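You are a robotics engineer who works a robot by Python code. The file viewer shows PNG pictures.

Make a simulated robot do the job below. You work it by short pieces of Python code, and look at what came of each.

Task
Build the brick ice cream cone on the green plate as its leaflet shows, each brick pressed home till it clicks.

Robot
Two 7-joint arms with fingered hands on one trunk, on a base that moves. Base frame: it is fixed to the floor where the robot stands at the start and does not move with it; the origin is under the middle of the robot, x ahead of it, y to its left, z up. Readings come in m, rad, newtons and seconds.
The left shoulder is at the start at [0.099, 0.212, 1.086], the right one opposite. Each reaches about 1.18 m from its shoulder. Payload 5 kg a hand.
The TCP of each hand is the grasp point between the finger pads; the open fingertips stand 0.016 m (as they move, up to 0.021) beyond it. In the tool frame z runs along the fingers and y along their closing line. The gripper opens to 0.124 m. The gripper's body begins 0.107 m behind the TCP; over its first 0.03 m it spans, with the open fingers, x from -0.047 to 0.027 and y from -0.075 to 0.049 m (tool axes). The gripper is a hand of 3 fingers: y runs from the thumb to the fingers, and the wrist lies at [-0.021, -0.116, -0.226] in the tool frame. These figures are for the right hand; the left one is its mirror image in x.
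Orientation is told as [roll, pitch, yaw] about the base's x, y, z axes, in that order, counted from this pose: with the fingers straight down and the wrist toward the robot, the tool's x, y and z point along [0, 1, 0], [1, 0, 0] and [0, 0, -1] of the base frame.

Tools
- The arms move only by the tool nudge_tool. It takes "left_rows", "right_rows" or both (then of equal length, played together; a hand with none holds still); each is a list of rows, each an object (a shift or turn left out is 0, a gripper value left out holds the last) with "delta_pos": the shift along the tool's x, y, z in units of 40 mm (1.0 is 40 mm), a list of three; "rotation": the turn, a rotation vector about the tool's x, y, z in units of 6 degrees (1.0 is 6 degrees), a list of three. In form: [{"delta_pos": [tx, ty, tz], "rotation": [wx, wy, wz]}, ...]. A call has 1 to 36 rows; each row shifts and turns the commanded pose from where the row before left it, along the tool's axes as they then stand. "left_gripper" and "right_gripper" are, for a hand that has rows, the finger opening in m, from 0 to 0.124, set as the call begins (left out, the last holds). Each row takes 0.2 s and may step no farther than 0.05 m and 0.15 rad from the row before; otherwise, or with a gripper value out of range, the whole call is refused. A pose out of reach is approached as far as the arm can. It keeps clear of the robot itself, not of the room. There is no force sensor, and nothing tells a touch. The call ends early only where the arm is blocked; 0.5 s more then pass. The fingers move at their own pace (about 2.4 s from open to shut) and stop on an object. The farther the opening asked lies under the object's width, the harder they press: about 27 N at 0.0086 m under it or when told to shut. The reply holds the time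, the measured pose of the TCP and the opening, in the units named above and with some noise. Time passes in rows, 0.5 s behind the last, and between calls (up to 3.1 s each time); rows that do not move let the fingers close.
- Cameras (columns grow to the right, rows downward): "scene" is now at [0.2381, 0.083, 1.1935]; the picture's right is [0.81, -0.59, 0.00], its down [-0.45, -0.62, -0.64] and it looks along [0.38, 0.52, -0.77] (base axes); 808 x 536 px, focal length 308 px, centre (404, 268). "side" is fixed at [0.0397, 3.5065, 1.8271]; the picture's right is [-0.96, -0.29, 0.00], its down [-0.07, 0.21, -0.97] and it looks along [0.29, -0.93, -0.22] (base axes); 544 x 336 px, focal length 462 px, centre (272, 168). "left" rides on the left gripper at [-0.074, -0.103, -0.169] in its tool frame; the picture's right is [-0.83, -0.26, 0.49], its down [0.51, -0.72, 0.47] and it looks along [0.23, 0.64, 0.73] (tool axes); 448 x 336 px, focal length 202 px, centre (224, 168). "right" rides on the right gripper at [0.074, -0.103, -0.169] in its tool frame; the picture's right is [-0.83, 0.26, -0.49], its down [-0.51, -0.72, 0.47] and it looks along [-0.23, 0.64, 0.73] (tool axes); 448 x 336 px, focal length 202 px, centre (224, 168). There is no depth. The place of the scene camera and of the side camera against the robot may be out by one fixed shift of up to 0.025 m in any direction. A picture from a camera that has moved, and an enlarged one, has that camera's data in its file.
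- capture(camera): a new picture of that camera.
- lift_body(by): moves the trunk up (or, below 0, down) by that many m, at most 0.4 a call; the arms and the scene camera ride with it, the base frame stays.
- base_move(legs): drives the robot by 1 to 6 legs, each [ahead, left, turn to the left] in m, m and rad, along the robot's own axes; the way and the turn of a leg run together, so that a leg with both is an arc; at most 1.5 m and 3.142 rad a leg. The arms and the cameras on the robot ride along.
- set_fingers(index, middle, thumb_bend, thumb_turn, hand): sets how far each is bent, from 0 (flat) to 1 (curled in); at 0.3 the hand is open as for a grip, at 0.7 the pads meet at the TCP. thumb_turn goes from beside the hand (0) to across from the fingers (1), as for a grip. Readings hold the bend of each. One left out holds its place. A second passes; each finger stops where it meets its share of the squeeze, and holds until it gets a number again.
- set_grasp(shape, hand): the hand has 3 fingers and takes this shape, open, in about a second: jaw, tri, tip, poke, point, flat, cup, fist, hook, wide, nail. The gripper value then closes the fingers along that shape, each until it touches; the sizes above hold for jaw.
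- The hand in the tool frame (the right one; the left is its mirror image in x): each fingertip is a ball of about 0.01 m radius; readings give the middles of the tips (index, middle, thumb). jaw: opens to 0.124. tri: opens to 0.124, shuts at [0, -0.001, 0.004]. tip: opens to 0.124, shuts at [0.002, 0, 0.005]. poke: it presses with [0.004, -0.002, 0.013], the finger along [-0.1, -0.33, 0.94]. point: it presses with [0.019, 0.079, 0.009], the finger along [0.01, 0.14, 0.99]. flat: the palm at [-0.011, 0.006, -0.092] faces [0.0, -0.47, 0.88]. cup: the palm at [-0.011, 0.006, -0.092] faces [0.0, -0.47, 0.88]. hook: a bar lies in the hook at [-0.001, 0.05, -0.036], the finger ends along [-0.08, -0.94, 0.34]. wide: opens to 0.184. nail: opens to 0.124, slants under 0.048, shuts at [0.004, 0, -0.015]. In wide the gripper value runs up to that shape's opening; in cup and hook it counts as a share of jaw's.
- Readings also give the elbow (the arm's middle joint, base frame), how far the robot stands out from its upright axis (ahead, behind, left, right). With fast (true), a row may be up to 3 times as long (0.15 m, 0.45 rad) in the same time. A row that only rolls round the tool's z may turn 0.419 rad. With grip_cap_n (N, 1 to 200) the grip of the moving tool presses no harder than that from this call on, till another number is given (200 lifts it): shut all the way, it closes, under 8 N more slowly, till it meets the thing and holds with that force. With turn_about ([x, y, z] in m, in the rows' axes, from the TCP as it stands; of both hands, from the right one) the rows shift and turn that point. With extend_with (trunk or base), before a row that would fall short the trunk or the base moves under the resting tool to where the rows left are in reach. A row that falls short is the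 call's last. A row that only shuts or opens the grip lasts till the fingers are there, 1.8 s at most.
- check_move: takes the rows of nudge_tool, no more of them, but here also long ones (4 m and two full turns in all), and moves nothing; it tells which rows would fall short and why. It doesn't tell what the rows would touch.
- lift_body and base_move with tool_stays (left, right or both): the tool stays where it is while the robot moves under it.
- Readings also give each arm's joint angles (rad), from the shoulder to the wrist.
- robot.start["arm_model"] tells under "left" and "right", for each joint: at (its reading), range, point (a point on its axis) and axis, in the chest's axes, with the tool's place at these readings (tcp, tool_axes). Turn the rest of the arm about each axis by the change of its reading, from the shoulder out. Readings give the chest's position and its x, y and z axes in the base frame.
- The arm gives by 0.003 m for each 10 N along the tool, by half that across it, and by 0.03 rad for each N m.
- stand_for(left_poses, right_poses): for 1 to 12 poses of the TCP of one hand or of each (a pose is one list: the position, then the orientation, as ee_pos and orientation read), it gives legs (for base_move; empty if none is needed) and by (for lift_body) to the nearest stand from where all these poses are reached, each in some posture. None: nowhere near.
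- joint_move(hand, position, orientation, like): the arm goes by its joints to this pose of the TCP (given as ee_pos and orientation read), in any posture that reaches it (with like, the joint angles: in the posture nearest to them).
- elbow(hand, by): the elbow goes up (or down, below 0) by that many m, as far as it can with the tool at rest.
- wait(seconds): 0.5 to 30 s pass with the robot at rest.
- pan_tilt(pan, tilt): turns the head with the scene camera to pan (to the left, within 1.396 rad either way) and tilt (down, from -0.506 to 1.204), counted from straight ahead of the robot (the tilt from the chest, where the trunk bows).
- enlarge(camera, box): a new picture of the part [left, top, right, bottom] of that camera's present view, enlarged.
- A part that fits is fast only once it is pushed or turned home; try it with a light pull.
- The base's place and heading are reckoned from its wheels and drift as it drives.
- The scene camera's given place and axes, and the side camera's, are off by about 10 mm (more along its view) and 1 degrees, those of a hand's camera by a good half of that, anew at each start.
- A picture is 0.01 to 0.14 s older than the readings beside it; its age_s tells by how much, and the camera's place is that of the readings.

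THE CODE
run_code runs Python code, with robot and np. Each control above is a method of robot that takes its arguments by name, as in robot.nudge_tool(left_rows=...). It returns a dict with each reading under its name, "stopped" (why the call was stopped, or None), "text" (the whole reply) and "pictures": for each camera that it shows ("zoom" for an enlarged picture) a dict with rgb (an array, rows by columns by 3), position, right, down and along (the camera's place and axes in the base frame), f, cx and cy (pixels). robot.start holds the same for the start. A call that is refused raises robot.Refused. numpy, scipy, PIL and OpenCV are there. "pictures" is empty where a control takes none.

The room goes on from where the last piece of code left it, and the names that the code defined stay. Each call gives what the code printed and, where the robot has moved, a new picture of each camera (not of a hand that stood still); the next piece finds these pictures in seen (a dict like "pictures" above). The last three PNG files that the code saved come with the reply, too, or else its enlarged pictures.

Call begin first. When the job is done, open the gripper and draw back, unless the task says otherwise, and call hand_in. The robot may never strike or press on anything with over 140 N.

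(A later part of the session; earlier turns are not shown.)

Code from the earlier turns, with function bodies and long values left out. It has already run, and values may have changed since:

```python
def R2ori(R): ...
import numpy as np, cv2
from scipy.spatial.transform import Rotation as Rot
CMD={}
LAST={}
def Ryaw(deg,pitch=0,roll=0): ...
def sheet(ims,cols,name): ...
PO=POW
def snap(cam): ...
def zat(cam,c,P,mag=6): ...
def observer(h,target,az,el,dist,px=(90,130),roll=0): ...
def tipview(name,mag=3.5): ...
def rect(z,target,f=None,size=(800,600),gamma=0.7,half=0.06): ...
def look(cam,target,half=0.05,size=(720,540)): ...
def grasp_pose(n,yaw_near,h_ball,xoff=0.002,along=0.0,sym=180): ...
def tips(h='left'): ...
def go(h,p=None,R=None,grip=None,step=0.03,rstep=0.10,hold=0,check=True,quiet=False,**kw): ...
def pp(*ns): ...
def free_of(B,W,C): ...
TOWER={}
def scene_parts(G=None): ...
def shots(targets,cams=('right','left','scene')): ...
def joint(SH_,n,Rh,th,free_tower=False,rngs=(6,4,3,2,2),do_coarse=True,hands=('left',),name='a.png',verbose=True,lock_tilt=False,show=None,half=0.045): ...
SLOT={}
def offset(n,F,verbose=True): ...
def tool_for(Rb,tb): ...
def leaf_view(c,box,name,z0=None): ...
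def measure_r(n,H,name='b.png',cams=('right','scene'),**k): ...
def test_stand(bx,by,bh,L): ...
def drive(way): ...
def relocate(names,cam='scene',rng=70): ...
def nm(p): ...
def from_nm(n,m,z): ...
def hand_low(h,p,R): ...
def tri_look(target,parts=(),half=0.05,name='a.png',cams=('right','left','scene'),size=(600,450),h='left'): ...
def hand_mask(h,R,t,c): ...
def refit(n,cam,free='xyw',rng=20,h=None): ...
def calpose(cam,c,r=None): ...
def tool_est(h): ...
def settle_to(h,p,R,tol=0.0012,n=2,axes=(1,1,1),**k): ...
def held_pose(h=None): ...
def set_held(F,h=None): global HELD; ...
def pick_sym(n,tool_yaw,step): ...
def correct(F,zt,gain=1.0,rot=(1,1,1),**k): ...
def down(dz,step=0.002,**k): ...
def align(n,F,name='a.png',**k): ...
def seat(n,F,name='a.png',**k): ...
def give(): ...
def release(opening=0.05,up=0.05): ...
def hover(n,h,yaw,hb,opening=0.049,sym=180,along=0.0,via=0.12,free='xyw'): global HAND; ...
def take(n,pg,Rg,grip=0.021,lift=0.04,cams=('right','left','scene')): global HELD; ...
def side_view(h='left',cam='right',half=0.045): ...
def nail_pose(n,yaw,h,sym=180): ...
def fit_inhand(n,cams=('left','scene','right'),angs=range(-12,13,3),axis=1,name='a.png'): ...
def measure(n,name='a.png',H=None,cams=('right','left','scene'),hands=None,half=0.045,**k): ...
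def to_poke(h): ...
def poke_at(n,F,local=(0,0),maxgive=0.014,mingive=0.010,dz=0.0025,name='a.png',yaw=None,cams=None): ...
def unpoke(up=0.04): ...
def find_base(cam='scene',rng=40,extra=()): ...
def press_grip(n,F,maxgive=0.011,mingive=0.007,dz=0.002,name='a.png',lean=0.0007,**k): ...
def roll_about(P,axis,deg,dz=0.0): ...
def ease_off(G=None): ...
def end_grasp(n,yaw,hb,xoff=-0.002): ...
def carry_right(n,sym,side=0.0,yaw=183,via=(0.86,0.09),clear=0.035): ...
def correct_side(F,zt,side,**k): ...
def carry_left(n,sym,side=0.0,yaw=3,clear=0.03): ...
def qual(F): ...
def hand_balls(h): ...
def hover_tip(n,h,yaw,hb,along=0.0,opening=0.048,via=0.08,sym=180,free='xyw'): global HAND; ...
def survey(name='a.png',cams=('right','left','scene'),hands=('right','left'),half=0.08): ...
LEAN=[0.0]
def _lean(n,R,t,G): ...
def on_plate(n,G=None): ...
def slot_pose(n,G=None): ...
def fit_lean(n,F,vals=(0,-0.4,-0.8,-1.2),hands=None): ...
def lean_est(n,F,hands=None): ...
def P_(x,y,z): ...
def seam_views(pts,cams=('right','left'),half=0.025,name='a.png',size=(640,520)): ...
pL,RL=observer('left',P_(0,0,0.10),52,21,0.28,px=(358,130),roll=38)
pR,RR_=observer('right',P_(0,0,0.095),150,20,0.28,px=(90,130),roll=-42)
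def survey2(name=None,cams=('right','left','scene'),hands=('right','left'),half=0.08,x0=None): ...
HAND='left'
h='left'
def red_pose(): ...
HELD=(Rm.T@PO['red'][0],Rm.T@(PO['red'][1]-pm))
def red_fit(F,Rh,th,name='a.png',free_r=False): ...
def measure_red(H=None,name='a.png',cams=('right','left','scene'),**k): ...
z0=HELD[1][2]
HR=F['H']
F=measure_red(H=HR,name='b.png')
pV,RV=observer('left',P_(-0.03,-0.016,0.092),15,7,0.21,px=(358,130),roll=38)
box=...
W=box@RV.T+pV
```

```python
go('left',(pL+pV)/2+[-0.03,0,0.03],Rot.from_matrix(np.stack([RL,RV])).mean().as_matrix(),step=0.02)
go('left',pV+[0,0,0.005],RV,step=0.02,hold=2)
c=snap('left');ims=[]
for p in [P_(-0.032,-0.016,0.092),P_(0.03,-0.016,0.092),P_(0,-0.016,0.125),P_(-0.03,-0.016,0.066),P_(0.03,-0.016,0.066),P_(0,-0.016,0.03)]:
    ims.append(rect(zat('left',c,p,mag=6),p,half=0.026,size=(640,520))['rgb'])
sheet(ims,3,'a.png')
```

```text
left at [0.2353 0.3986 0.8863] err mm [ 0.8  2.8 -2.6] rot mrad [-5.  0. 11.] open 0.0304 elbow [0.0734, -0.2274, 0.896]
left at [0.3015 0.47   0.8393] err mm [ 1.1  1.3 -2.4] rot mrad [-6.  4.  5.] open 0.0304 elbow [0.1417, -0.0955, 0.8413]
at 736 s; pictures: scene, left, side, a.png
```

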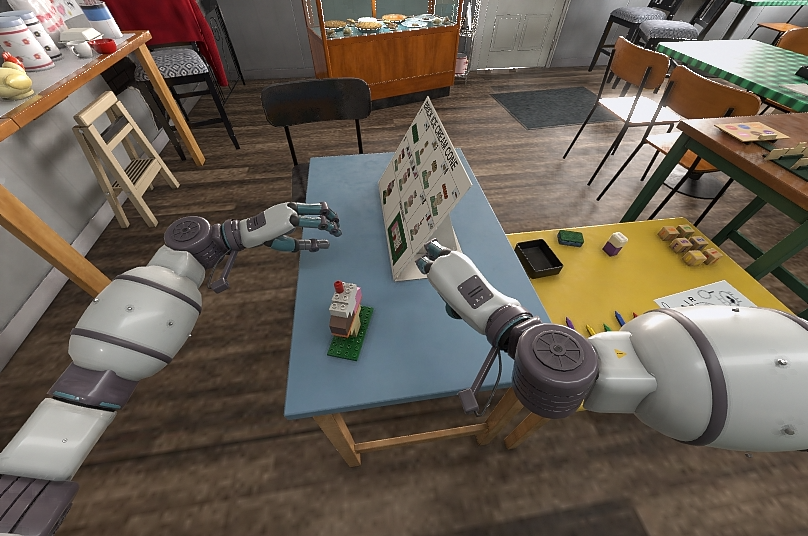

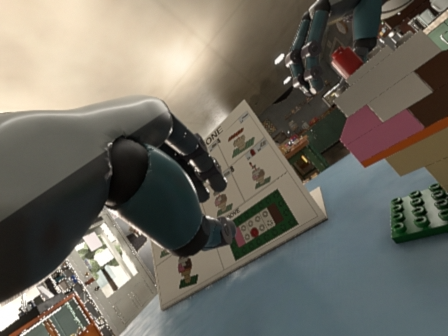

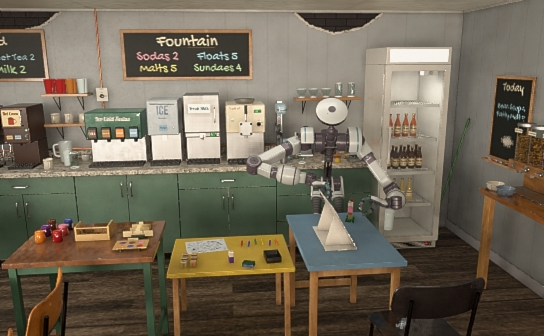

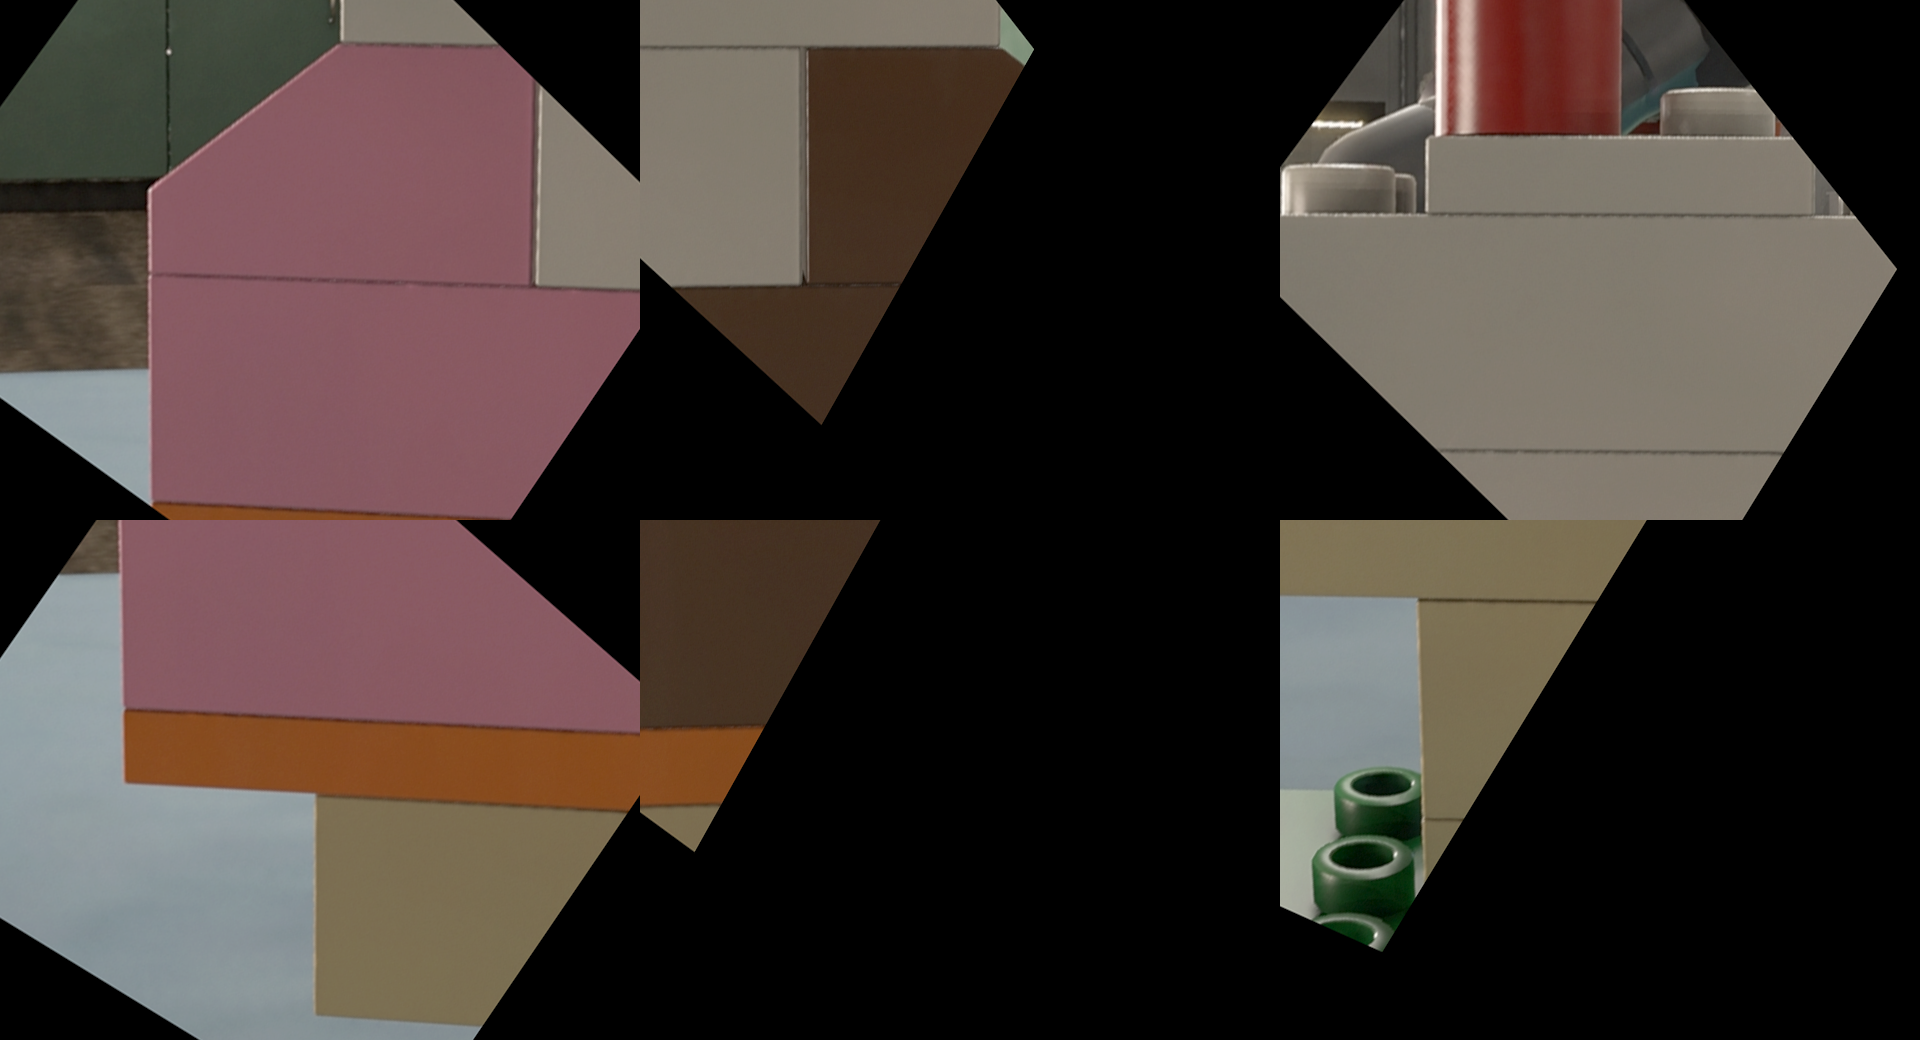

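```python
pM=(pL+pV)/2+[-0.04,0,0.06];RM=Rot.from_matrix(np.stack([RL,RV])).mean().as_matrix()
go('left',pM,RM,step=0.02,hold=2)
c=snap('left');ims=[]
for n_,m_,z_,hf in [(0.645,0.37,0.765,0.11),(0.655,0.59,0.78,0.09),(0.69,0.31,0.845,0.07)]:
    p=from_nm(n_,m_,z_);ims.append(rect(zat('left',c,p,mag=3),p,half=hf,size=(640,560))['rgb'])
p=P_(0,0,0.08);ims.append(rect(zat('left',c,p,mag=1.8),p,half=0.11,size=(640,560))['rgb'])
ims.append(rect(zat('scene',snap('scene'),p,mag=4),p,half=0.11,size=(640,560))['rgb'])
ims.append(rect(zat('right',snap('right'),p,mag=1.8),p,half=0.11,size=(640,560))['rgb'])
sheet(ims,3,'a.png')
```

```text
left at [0.226  0.3981 0.9177] err mm [ 1.5  2.3 -1.2] rot mrad [ 1. -1.  5.] open 0.0304 elbow [0.0589, -0.2287, 0.9115]
at 739 s; pictures: scene, left, side, a.png
```

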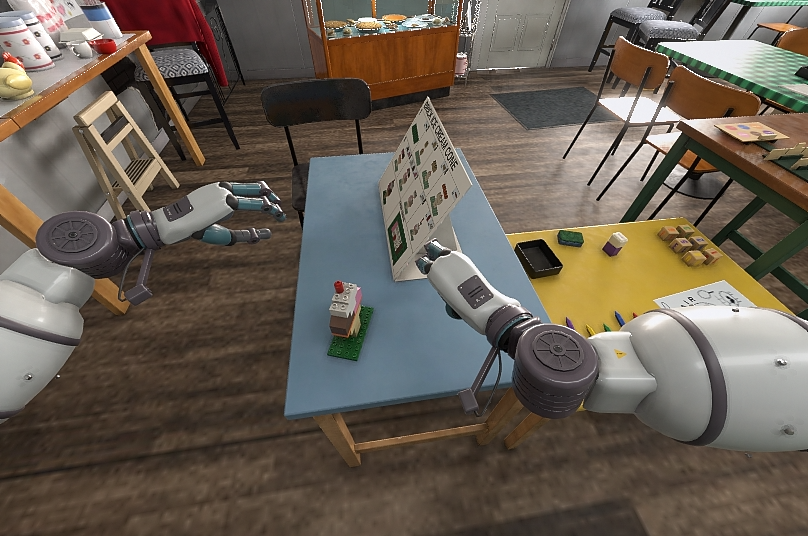

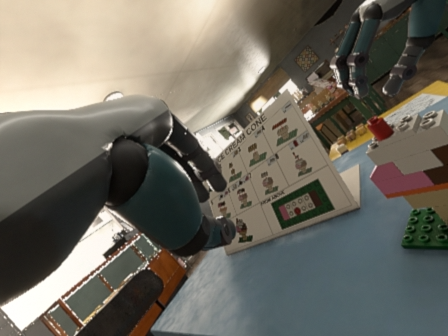

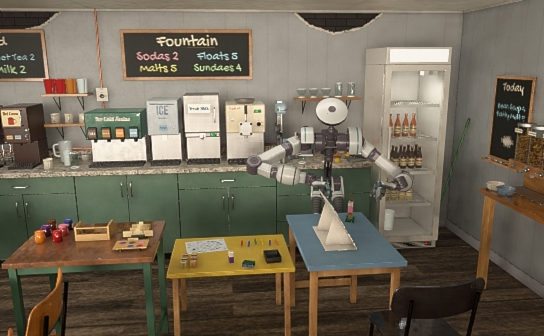

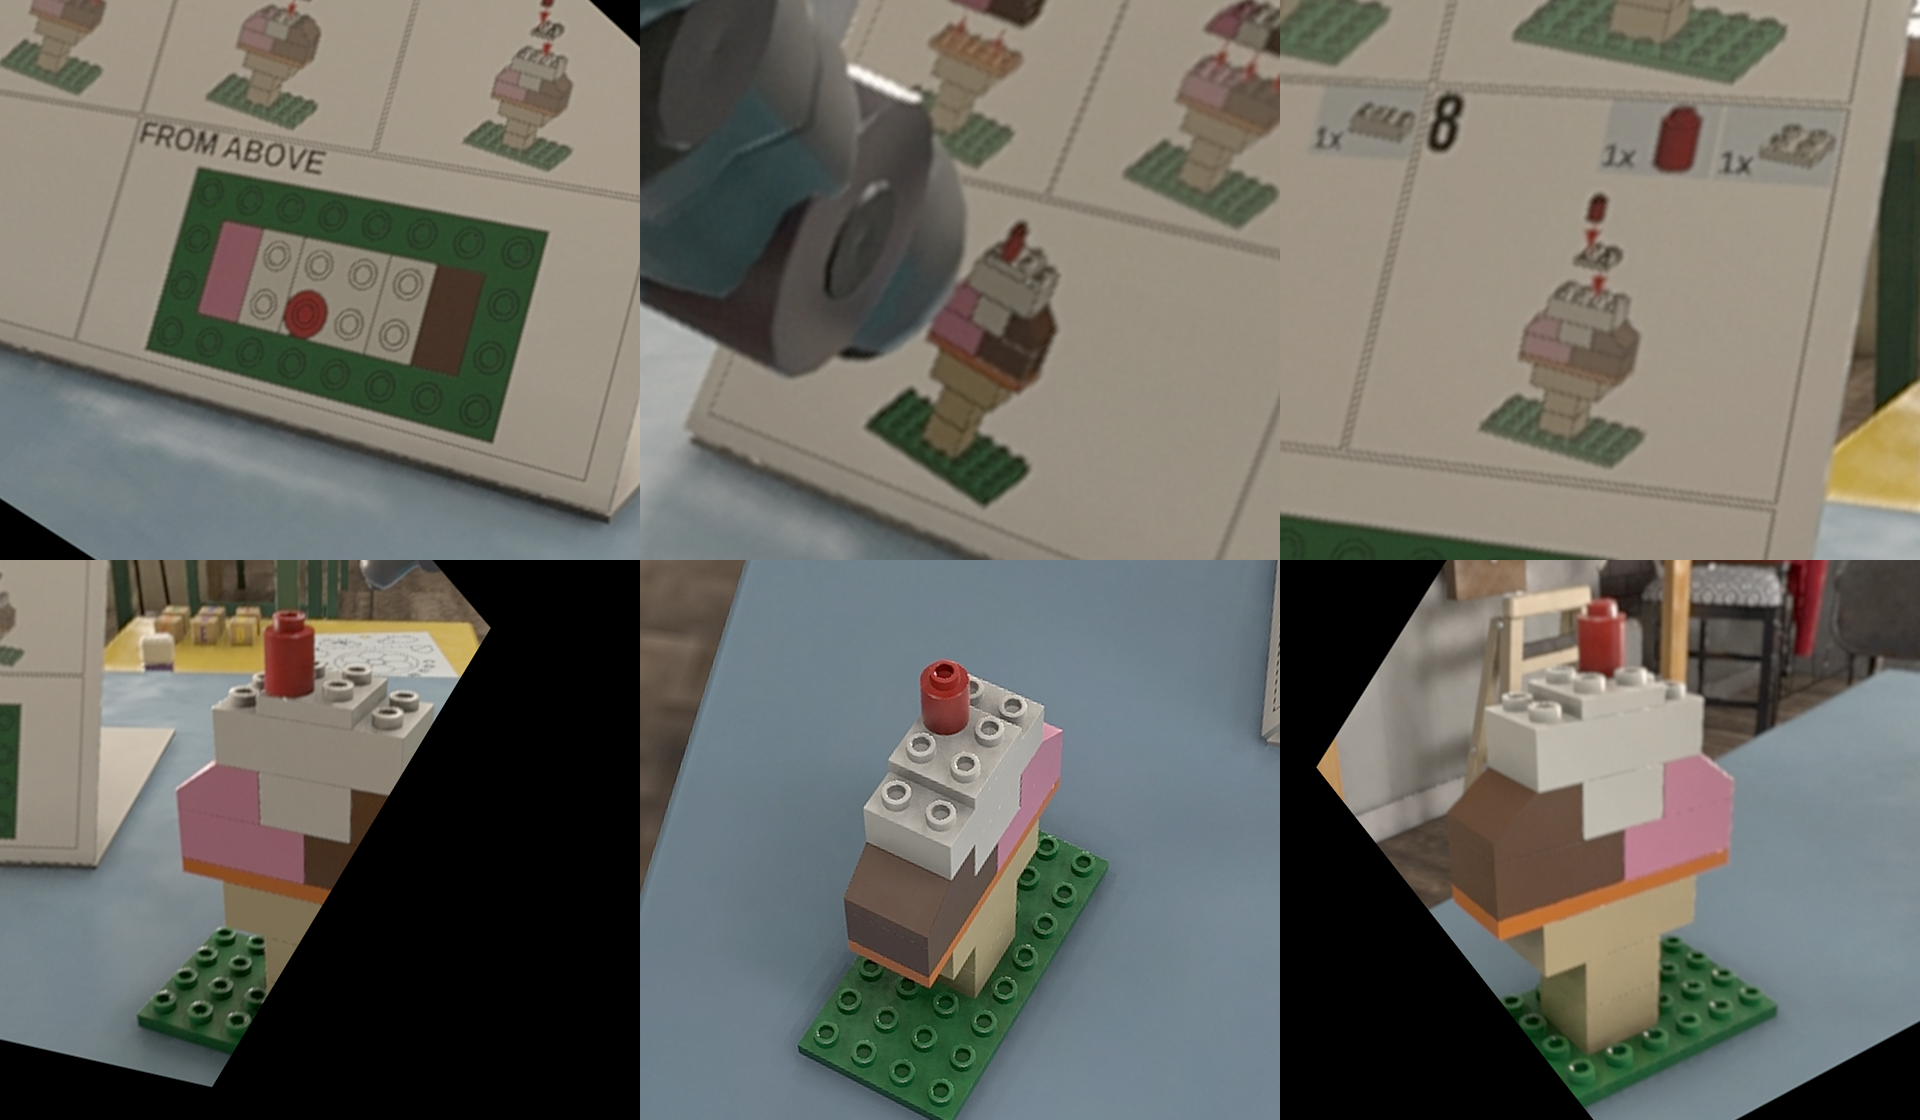

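```python
go('right',from_nm(0.70,0.10,0.90),RR_)
go('right',from_nm(0.76,0.05,0.95),Ryaw(178))
go('right',from_nm(0.80,0.03,0.99),Ryaw(178),grip=0.124,hold=8,grip_cap_n=200)
go('left',np.array([0.17,0.33,0.99]),Ryaw(45))
go('left',grip=0.124,hold=10,grip_cap_n=200)
LAST['r']=robot.wait(seconds=3)
find_base();p=P_(0,0,0.08)
sheet([rect(zat('scene',snap('scene'),p,mag=4),p,half=0.11,size=(800,700))['rgb']],1,'a.png')
print({k:v for k,v in LAST['r'].items() if 'open' in k or 'grip' in k or 'ee_pos' in k})
```

```text
right at [0.5847 0.3761 0.9   ] err mm [-3.7  0.2  0. ] rot mrad [ 6. -0.  5.] open 0.0281 elbow [1.1792, 0.2551, 1.0773]
right at [0.6597 0.3569 0.9531] err mm [-4.   1.9  3.1] rot mrad [ 3. -0.  8.] open 0.0282 elbow [1.1952, 0.2578, 1.2738]
right at [0.7068 0.3569 0.9917] err mm [-1.6  3.7  1.7] rot mrad [ 3. -1.  7.] open 0.1175 elbow [1.2332, 0.2109, 1.2604]
left at [0.1724 0.3325 0.989 ] err mm [ 2.4  2.5 -1. ] rot mrad [-1.  1. 13.] open 0.0304 elbow [-0.0135, -0.1419, 1.0686]
left at [0.1724 0.3325 0.9889] err mm [ 2.4  2.5 -1.1] rot mrad [-1.  1. 12.] open 0.1168 elbow [-0.0135, -0.1419, 1.0686]
  base moved [-0.3 -0.1  0. ] deg 0.01 [(1023, 1056, 0.22)]
{'left_ee_pos': [0.1724, 0.3325, 0.9889], 'left_opening': 0.1168, 'right_ee_pos': [0.7067, 0.3569, 0.9917], 'right_opening': 0.1174}
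at 757 s; pictures: scene, right, left, side, a.png
```

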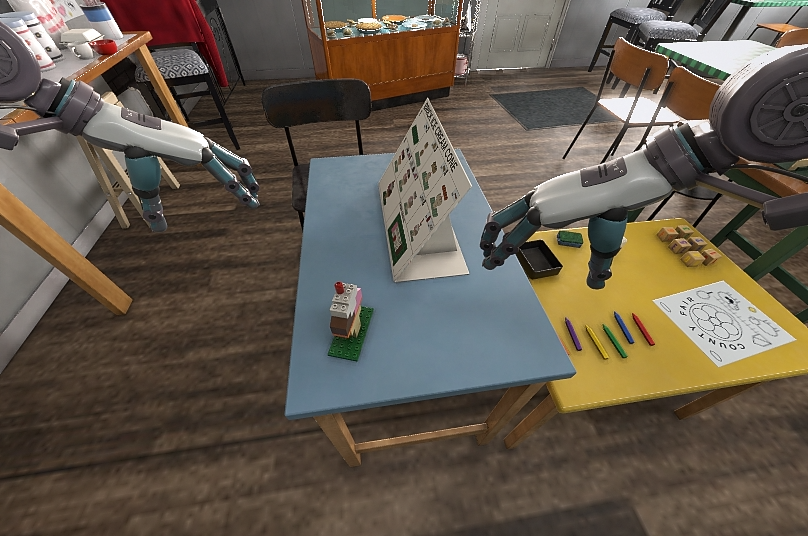

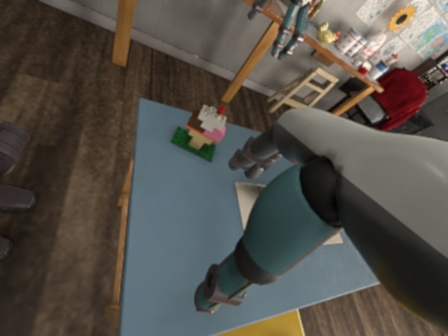

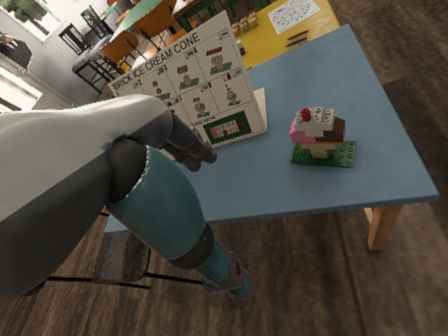

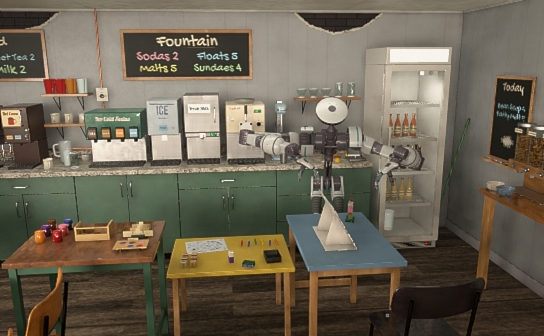

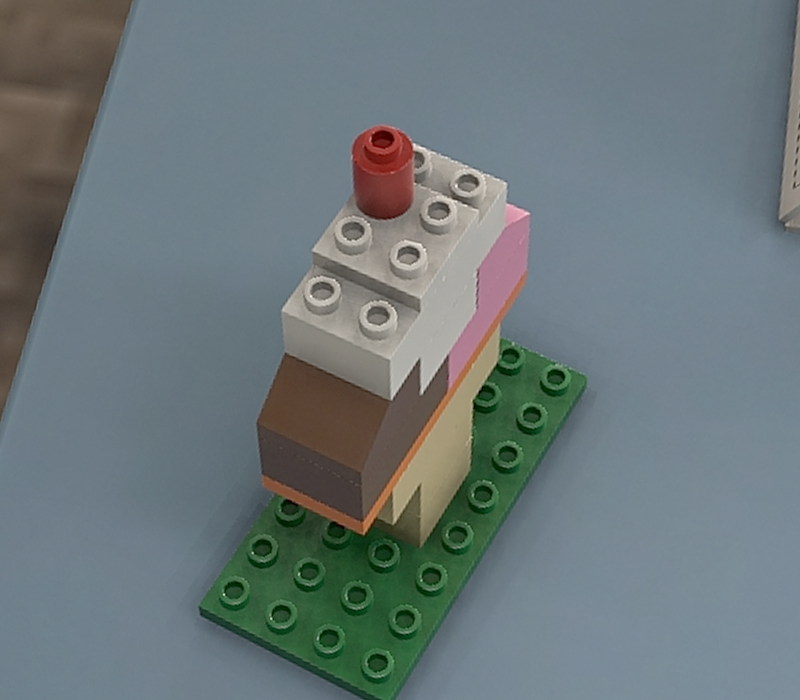

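Request:
hand_in()

```text
Handed in.
```

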